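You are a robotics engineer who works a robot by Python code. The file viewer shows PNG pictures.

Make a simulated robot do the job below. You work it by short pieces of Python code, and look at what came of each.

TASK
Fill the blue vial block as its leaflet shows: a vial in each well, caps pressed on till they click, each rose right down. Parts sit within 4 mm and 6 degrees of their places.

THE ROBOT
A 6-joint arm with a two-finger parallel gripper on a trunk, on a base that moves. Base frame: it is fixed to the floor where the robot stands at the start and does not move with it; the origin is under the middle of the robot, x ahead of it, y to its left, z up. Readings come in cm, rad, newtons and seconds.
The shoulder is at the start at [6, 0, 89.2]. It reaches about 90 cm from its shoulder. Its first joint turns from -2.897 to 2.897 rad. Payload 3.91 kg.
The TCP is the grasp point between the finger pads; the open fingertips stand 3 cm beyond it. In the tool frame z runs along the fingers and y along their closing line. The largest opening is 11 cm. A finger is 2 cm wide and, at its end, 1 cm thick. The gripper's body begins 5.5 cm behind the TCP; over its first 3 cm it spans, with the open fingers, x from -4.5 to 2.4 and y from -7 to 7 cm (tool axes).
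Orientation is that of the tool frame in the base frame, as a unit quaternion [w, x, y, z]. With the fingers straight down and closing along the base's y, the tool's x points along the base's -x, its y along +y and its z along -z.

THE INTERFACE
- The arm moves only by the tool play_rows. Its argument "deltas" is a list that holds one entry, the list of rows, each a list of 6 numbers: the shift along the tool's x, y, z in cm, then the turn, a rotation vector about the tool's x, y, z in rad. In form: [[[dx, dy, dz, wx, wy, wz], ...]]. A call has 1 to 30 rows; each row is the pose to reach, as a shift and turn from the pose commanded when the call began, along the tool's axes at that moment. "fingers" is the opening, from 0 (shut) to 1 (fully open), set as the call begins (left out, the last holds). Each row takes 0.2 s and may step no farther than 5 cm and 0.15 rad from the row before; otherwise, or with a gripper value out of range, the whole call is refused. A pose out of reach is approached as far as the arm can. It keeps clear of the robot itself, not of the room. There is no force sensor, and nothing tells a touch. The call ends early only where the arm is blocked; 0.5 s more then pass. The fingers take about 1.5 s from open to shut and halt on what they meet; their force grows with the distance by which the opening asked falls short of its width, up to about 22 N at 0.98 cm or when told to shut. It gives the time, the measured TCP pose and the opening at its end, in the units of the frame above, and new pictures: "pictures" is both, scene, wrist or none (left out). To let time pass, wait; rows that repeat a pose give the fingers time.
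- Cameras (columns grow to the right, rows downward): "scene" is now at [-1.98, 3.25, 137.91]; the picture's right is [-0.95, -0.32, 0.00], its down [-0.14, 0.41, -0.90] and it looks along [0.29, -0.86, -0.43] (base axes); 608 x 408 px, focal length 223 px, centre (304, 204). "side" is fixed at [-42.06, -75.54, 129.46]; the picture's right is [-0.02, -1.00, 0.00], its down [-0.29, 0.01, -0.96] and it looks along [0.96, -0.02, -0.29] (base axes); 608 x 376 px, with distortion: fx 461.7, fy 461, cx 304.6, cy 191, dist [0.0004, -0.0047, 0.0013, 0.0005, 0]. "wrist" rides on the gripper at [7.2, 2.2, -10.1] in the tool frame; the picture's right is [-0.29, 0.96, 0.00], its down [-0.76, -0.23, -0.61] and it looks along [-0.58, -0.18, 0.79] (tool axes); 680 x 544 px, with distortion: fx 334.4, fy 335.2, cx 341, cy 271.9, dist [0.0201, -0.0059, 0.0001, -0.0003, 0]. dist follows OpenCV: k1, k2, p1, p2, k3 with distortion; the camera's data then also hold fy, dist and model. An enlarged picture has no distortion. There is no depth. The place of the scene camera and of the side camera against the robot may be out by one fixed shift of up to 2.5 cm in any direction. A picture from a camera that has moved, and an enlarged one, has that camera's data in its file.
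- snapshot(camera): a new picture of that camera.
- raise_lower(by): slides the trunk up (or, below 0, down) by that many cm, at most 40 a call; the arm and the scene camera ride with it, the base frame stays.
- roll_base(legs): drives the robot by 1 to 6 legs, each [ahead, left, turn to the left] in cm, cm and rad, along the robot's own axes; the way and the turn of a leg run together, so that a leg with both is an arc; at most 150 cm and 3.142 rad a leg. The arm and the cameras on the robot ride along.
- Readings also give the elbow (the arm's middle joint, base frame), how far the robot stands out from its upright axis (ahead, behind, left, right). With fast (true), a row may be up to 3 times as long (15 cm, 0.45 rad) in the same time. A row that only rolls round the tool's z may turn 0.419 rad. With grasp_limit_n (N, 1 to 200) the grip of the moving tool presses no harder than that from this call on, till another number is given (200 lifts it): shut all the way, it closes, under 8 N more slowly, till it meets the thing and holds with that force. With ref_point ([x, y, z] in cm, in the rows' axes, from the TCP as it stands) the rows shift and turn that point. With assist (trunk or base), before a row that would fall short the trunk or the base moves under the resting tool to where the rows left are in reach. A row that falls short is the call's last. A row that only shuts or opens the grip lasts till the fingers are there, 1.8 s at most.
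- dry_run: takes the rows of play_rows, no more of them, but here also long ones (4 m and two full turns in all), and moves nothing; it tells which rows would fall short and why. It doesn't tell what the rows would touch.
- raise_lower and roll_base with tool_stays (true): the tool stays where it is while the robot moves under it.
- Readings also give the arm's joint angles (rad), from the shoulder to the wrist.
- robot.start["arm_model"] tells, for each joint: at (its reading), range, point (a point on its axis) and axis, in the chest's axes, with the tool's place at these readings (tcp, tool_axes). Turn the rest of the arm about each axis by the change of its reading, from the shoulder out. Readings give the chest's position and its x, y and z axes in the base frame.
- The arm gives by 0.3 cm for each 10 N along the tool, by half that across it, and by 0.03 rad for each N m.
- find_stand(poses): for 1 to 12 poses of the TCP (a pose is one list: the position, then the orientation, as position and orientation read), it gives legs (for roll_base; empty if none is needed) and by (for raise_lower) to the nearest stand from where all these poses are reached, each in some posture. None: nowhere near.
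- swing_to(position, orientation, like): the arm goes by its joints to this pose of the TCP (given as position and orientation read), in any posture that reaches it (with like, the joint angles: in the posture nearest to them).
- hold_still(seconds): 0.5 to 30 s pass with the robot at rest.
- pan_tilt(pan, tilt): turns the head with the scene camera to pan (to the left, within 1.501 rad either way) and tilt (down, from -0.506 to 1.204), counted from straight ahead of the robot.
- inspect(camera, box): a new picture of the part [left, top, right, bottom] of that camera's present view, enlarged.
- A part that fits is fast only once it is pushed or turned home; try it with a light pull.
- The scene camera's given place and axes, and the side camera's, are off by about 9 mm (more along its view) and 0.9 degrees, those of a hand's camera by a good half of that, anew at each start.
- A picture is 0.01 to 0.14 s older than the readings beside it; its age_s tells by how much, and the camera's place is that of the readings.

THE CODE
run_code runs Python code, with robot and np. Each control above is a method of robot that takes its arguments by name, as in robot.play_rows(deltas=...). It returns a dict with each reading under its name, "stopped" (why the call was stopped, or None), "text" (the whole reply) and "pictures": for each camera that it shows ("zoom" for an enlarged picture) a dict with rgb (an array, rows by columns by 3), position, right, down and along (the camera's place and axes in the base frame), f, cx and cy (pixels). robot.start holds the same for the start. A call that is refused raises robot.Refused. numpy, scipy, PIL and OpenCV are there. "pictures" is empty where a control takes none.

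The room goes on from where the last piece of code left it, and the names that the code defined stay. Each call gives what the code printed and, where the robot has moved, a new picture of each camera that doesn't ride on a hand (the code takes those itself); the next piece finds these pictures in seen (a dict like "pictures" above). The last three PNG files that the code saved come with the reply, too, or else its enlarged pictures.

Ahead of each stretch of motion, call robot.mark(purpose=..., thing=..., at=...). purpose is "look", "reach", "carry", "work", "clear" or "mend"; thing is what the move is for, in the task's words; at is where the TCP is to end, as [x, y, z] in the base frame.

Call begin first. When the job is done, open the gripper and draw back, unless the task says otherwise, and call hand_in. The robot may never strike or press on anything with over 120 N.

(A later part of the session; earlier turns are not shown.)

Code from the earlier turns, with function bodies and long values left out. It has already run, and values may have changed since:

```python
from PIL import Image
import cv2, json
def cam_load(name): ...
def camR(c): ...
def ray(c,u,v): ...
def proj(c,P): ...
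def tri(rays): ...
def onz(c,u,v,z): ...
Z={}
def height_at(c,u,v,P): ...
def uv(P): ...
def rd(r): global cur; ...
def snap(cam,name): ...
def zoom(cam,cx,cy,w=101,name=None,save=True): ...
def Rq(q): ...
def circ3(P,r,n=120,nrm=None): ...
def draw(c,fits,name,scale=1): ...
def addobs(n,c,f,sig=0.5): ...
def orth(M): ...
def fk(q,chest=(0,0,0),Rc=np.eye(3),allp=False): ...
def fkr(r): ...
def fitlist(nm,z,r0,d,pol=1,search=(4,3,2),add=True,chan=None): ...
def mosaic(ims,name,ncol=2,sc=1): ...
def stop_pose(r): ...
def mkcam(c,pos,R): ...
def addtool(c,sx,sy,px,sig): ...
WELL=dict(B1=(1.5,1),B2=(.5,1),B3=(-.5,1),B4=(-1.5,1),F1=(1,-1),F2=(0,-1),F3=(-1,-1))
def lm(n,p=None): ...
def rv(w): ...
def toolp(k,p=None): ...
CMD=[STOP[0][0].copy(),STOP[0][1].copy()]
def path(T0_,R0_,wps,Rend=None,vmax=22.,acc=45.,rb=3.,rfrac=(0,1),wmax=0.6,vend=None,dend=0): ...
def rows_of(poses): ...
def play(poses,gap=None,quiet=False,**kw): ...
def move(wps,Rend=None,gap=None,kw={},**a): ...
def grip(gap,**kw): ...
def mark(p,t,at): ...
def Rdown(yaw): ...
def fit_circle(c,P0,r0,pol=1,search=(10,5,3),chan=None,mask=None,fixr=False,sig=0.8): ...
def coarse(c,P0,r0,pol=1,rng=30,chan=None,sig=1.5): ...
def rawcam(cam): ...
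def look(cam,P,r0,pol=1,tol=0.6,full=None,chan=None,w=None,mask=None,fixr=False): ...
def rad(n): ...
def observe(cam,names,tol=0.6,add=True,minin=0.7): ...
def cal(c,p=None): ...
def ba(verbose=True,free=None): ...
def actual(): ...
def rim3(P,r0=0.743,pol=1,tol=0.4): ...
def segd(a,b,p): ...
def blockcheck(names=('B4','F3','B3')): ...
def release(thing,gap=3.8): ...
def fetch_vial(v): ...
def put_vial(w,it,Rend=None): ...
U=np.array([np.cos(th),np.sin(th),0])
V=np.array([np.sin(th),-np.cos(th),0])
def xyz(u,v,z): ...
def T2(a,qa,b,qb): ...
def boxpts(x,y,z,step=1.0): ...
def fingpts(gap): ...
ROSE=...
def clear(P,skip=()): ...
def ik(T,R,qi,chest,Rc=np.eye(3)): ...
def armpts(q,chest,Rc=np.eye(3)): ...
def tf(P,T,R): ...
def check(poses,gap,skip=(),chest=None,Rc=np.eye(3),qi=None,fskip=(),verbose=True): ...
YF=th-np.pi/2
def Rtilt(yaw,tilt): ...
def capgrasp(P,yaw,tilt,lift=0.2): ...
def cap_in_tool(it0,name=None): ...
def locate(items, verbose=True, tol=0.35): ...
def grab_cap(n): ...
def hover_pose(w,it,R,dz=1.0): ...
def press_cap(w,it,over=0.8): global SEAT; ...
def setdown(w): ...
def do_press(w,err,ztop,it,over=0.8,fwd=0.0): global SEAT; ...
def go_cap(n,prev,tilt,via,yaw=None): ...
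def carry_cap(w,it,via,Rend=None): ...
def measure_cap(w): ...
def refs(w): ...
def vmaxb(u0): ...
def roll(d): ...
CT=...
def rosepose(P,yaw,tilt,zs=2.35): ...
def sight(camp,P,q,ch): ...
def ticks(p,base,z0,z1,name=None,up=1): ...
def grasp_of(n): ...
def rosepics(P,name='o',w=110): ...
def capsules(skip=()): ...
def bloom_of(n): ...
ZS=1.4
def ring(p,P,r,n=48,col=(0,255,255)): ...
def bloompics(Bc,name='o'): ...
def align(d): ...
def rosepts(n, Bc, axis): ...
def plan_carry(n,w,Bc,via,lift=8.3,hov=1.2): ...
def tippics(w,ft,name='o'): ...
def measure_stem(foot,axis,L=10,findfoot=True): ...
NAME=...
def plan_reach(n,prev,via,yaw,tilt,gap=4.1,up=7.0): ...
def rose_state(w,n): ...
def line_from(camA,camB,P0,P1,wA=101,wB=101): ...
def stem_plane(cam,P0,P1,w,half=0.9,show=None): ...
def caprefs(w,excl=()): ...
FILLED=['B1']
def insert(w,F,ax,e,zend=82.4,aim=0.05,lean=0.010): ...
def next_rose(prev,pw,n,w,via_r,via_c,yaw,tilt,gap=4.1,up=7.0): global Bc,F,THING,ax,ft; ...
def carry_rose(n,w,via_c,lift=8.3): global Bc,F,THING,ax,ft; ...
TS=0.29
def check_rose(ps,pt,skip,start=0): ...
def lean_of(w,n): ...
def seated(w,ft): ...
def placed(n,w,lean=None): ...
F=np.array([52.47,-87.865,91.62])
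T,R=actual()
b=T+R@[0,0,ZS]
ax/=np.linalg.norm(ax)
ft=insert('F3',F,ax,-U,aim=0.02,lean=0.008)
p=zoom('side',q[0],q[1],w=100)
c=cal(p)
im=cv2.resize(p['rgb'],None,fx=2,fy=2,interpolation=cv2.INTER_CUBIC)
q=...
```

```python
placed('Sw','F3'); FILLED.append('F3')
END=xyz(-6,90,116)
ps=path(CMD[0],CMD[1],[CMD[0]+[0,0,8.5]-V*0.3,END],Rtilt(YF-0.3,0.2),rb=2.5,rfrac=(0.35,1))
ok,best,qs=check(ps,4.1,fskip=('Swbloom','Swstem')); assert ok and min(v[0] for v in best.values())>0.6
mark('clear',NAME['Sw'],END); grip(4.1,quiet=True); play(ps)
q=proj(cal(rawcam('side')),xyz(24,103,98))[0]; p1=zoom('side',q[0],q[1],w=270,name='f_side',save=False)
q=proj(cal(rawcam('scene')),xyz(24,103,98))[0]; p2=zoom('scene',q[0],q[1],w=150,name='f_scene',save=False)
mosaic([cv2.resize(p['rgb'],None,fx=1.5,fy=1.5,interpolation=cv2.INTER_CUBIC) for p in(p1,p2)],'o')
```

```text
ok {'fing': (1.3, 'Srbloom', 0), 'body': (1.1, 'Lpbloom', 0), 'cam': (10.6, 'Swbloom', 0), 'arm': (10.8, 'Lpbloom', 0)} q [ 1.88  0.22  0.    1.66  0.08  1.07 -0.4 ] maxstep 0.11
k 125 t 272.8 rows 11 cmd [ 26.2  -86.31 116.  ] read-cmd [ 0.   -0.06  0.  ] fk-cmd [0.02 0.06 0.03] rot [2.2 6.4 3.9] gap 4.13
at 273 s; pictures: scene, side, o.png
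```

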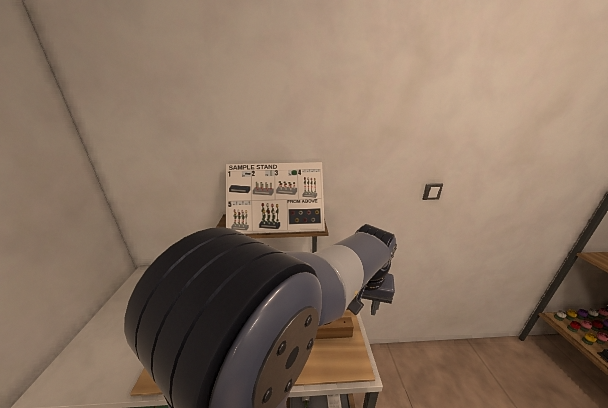

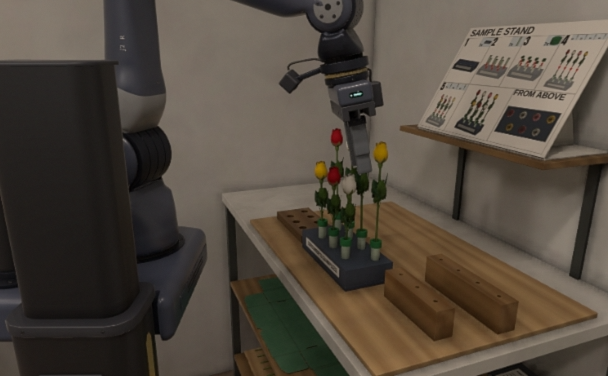

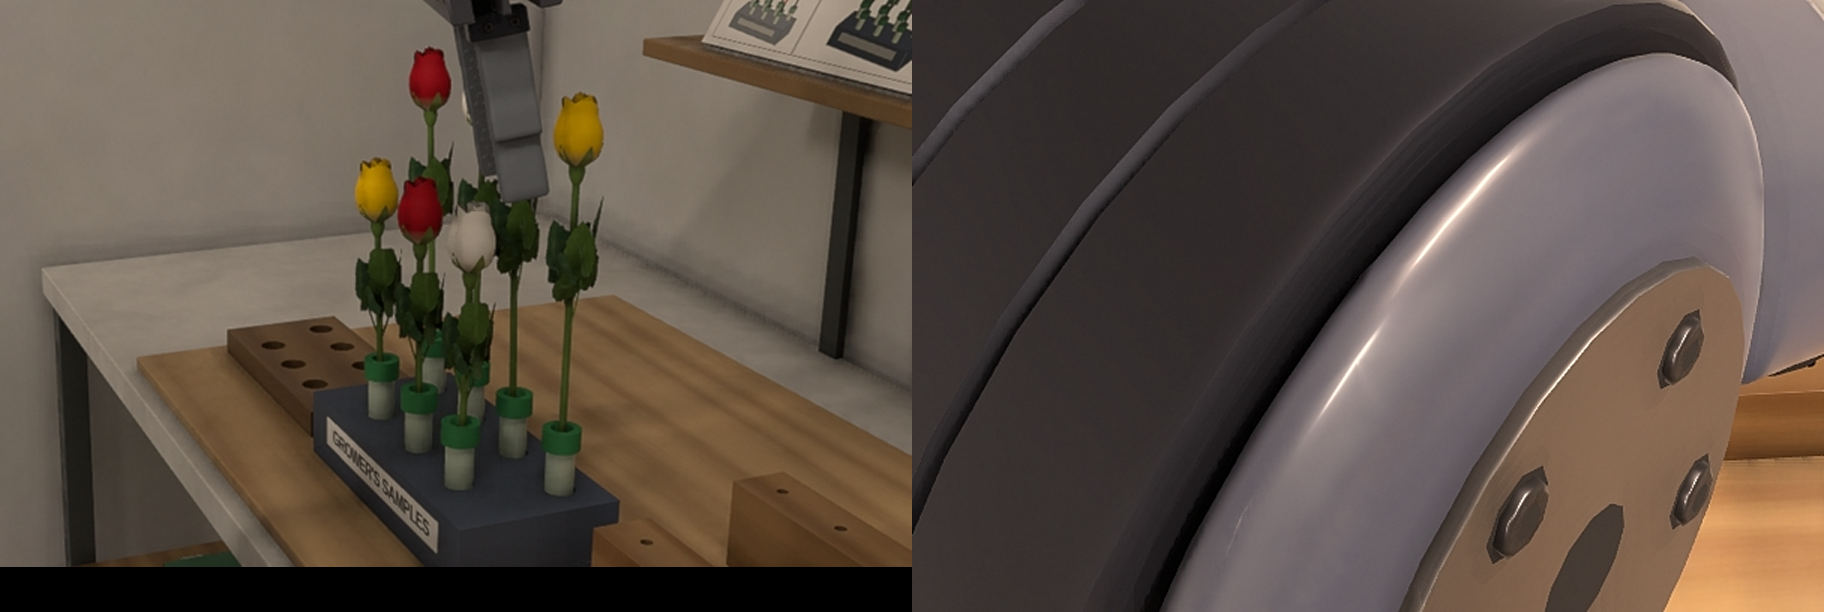

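```python
p=snap('wrist','w'); c=cal(rawcam('wrist'))
print(proj(c,[np.r_[lm(w)[:2],z] for w in ['B1','B4','F1','F3'] for z in (90,107)]))
q=proj(cal(rawcam('side')),xyz(24,103,89))[0]; p1=zoom('side',q[0],q[1],w=90,name='s_z')
for w,n in [('B3','Lp'),('B4','Ly'),('F1','Sy'),('F2','Sr'),('F3','Sw')]: lean_of(w,n)
fs_=rawcam('side')
for w in WELL:
    f,c=look('side',CT[w],1.27,pol=0,tol=0.2,full=fs_); print(w,None if f is None else (np.round(f['P']-CT[w],2),round(f['inl'],2)))
c=cal(Z['s_z']); print(proj(c,[xyz(11.9,97.7,86.19)]))
```

```text
[[ 902.55  -80.2 ]
 [ 784.96  132.16]
 [ 612.76   75.18]
 [ 779.63  176.72]
 [ 873.9  -145.65]
 [ 413.1   241.67]
 [ 657.31  -18.09]
 [ 901.68   50.89]]
Lp in B3 y offsets foot/cap/middle [-0.04  0.19  0.4 ] 60
Ly in B4 y offsets foot/cap/middle [0.08 0.05 0.01] 60
Sy in F1 y offsets foot/cap/middle [-0.12  0.13  0.24] 43
Sr in F2 y offsets foot/cap/middle [-0.07  0.03  0.08] 35
Sw in F3 y offsets foot/cap/middle [-0.02 -0.07 -0.09] 40
B1 (array([ 0.56, -0.27,  0.  ]), 0.42)
B2 (array([ 0.57, -0.04,  0.  ]), 0.41)
B3 (array([ 0.04, -0.01,  0.  ]), 0.88)
B4 (array([-0.05, -0.02,  0.  ]), 0.79)
F1 (array([ 0.02, -0.03,  0.  ]), 0.89)
F2 (array([-0.04, -0.04,  0.  ]), 0.77)
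F3 (array([0.  , 0.01, 0.  ]), 0.78)
[[320.92 434.29]]
at 273 s; pictures: w.png, s_z.png
```

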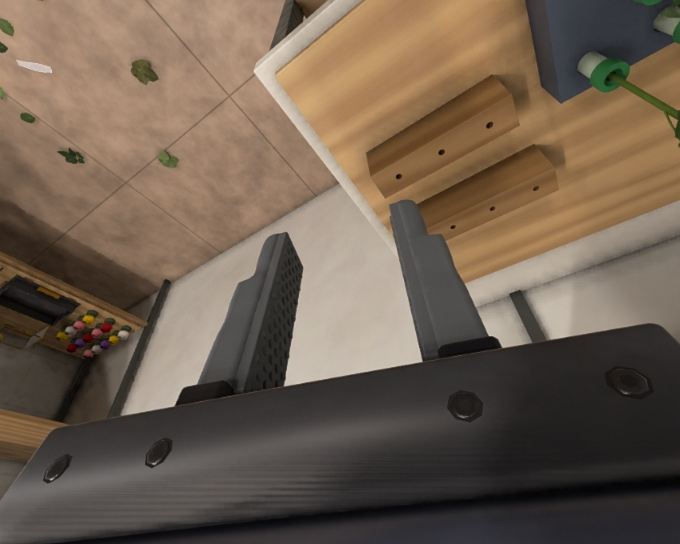

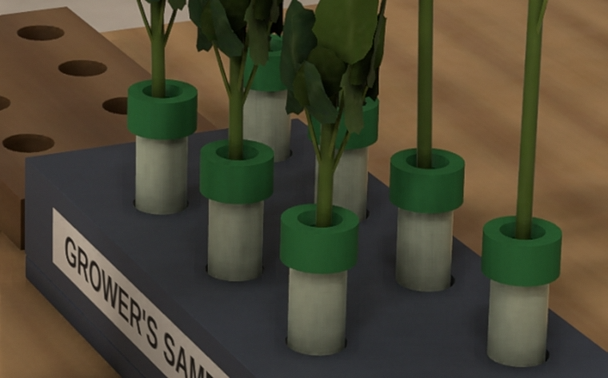

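```python
import glob
fl=sorted(glob.glob('pics/*_scene.json'),key=lambda s:int(s.split('/')[1].split('_')[0]))
seen_=set(); cand=[]
for f_ in fl[-60:]:
    d=json.load(open(f_)); key=tuple(d['position'])
    if key in seen_: continue
    seen_.add(key); cand.append(f_)
ims=[]
for f_ in cand[-18:]:
    im=np.array(Image.open(f_[:-5]+'.png'))[255:365,205:305,:3]; im=cv2.resize(im,None,fx=2,fy=2); cv2.putText(im,f_.split('/')[1][:3],(2,12),0,0.45,(255,255,0)); ims.append(im)
mosaic(ims,'o',6); print(cand[-18:])
Pb=np.r_[CT['B4'][:2],91.2]
T,R=locate([(CT['B4'],1.27,0)]); P,d,k1,k2=line_from('side','wrist',Pb,Pb+[0,0,5],101,113)
for z in (82.6,90.55,97.6,106.7): print('B4',z,(P+d/d[2]*(z-90.55)-lm('B4'))[:2])
```

```text
['pics/610_scene.json', 'pics/641_scene.json', 'pics/650_scene.json', 'pics/687_scene.json', 'pics/702_scene.json', 'pics/712_scene.json', 'pics/727_scene.json', 'pics/739_scene.json', 'pics/762_scene.json', 'pics/772_scene.json', 'pics/782_scene.json', 'pics/800_scene.json', 'pics/815_scene.json', 'pics/839_scene.json', 'pics/847_scene.json', 'pics/872_scene.json', 'pics/880_scene.json', 'pics/885_scene.json']
locate n 1 corr [0.14 0.08 0.06] [ 0.4 -1.1  0.7] res 0.1
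B4 82.6 [0.02 0.07]
B4 90.55 [0.18 0.01]
B4 97.6 [ 0.32 -0.05]
B4 106.7 [ 0.5  -0.13]
at 273 s; pictures: o.png
```

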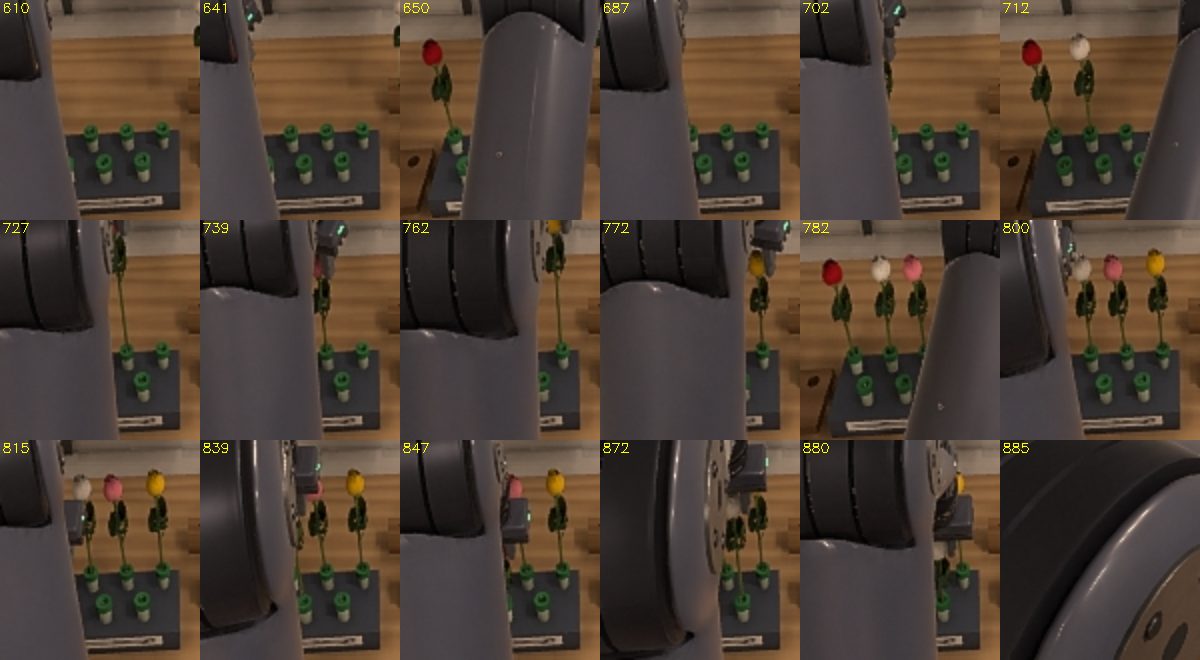

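```python
def oldpic(n,cam):
    d=json.load(open('pics/%s_%s.json'%(n,cam))); d={k:(np.array(v) if isinstance(v,list) else v) for k,v in d.items()}; d['cam']=cam; d['k']=-1
    d['rgb']=np.array(Image.open('pics/%s_%s.png'%(n,cam)))[...,:3]; return d
def centroid(c,P,col,rad=9):
    q=proj(c,P)[0]; x0,y0=int(q[0])-rad,int(q[1])-rad; im=cv2.resize(c['rgb'][y0:y0+2*rad,x0:x0+2*rad].astype(np.float32),None,fx=6,fy=6,interpolation=cv2.INTER_CUBIC); r,g,b=im[...,0],im[...,1],im[...,2]
    m={'r':(r>2.6*g)&(r>50),'w':(b>0.72*r)&(r>125)&(g>0.8*r),'p':(r>1.55*g)&(b>0.8*g)&(r>105),'y':(b<0.22*r)&(g>0.55*r)&(r>110)&(r>1.1*g),'c':(g>1.35*r)}[col]
    yy,xx=np.nonzero(m); return np.array([x0+(xx.mean()+.5)/6,y0+(yy.mean()+.5)/6]),m.sum()/36
for n in ['782','800','815']:
    cs_=cal(oldpic(n,'scene')); cd_=cal(oldpic('815','side'))
    for w,col in (('B1','r'),('B2','w'),('B3','p'),('B4','y')):
        P=np.r_[lm(w)[:2],109.9]
        try:
            a,na=centroid(cs_,P,col); b,nb=centroid(cd_,P,col,rad=12)
        except Exception as ex: continue
        if not np.isfinite(a).all(): continue
        Xs=onz(cs_,*a,109.9); print(n,w,'scene only du,dv',uv(Xs-P)[:2],round(na),'side y',round(height_at(cd_,*b,P)[1]-P[1],2),round(nb))
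```

```text
782 B1 scene only du,dv [ 0.39 -0.67] 88 side y 0.6 97
782 B2 scene only du,dv [-0.44  1.66] 12 side y 0.07 73
782 B3 scene only du,dv [ 0.58 -0.5 ] 79 side y 0.8 153
code95:8: RuntimeWarning: Mean of empty slice.
  yy,xx=np.nonzero(m); return np.array([x0+(xx.mean()+.5)/6,y0+(yy.mean()+.5)/6]),m.sum()/36
numpy/_core/_methods.py:144: RuntimeWarning: invalid value encountered in scalar divide
  ret = ret.dtype.type(ret / rcount)
800 B2 scene only du,dv [1.52 3.26] 12 side y 0.07 73
800 B3 scene only du,dv [ 0.49 -0.5 ] 68 side y 0.8 153
800 B4 scene only du,dv [0.28 0.11] 72 side y -0.04 166
815 B2 scene only du,dv [0.04 1.65] 7 side y 0.07 73
815 B3 scene only du,dv [ 0.45 -0.57] 67 side y 0.8 153
815 B4 scene only du,dv [0.12 0.04] 64 side y -0.04 166
at 273 s; pictures: none, as the robot has not moved
```

```python
mark('clear','roses',CMD[0]); grip(11,grasp_limit_n=200)
q=proj(cal(rawcam('side')),xyz(24,103,98))[0]; p1=zoom('side',q[0],q[1],w=250)
c=cal(p1); im=cv2.resize(p1['rgb'],None,fx=2,fy=2,interpolation=cv2.INTER_CUBIC)
for w in WELL:
    q=proj(c,np.r_[lm(w)[:2],106.66 if w[0]=='B' else 99.64])[0]*2; cv2.line(im,(int(q[0])-16,int(q[1])),(int(q[0])+16,int(q[1])),(0,255,255),1)
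Image.fromarray(im).save('o.png')
c=cal(rawcam('side')); q=proj(c,xyz(11.9,97.7,86.19))[0]; p=zoom('side',q[0],q[1],w=101); print('block corner now vs start px',proj(cal(p),onz(cal(Z['s_block']),289,278,86.19)))
Image.fromarray(p['rgb']).save('s_z.png')
```

```text
k 126 t 273.9 rows 1 cmd [ 26.2  -86.31 116.  ] read-cmd [0.12 0.04 0.09] fk-cmd [-0.02 -0.01  0.16] rot [ 2.9  5.9 -4.9] gap 11.01 
block corner now vs start px [[300.8 189.3]]
at 274 s; pictures: scene, side, o.png, s_z.png
```

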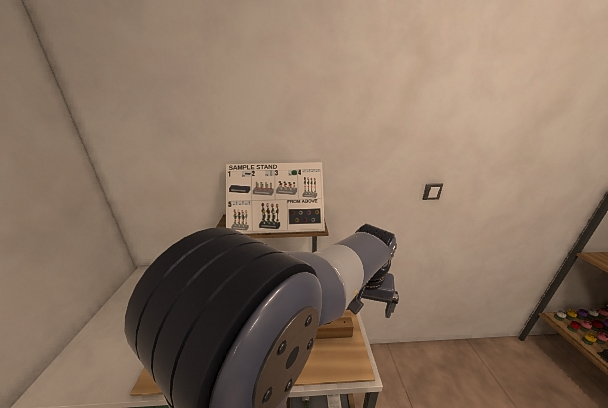

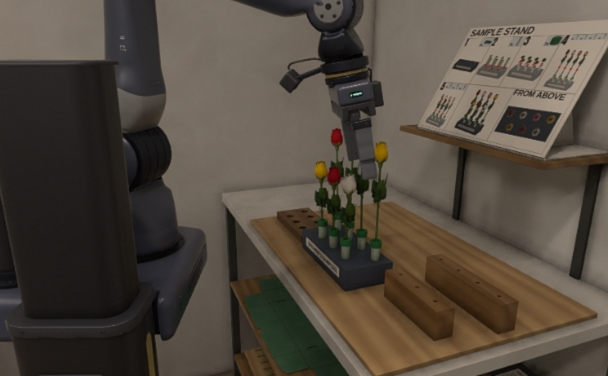

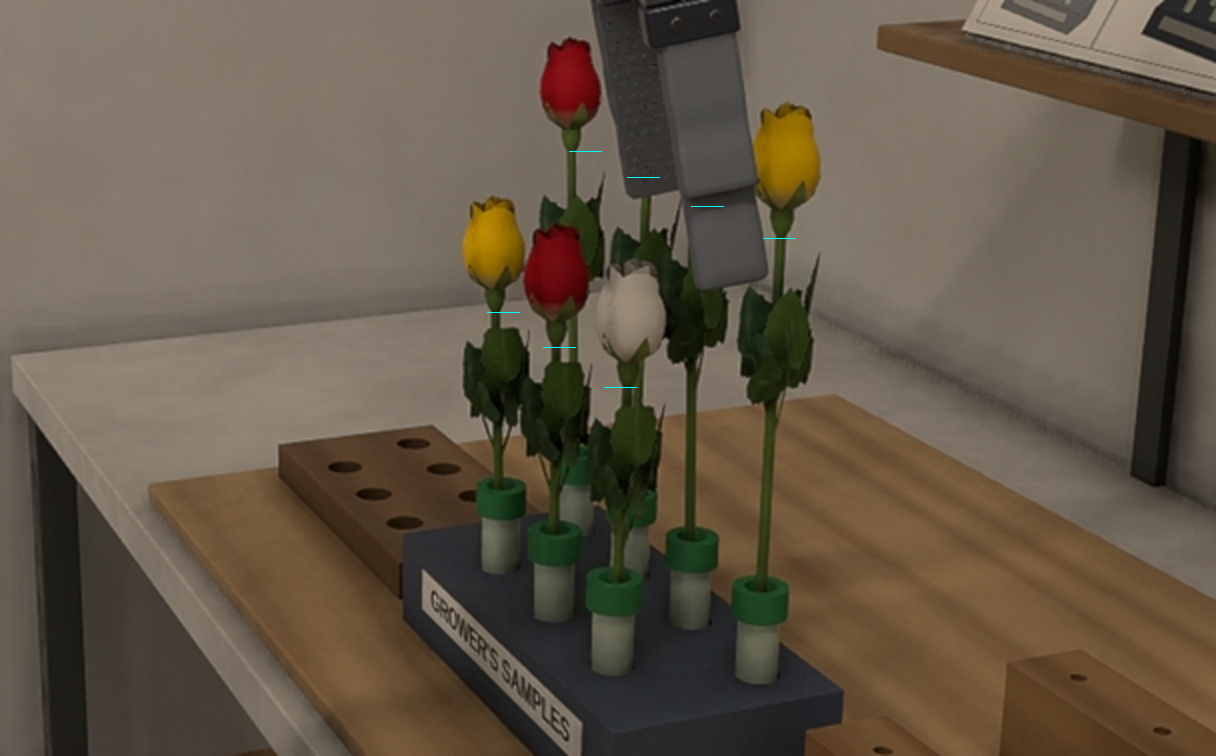

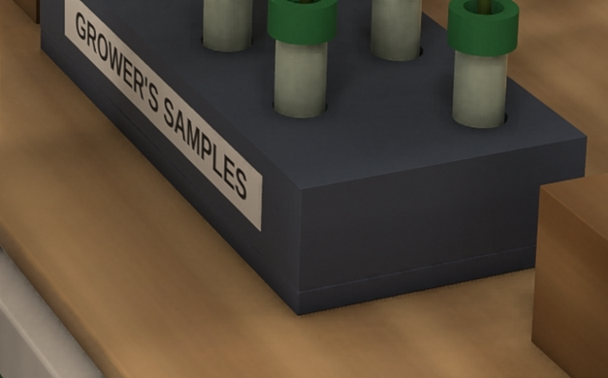

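Request:
hand_in()

```text
Handed in.
```

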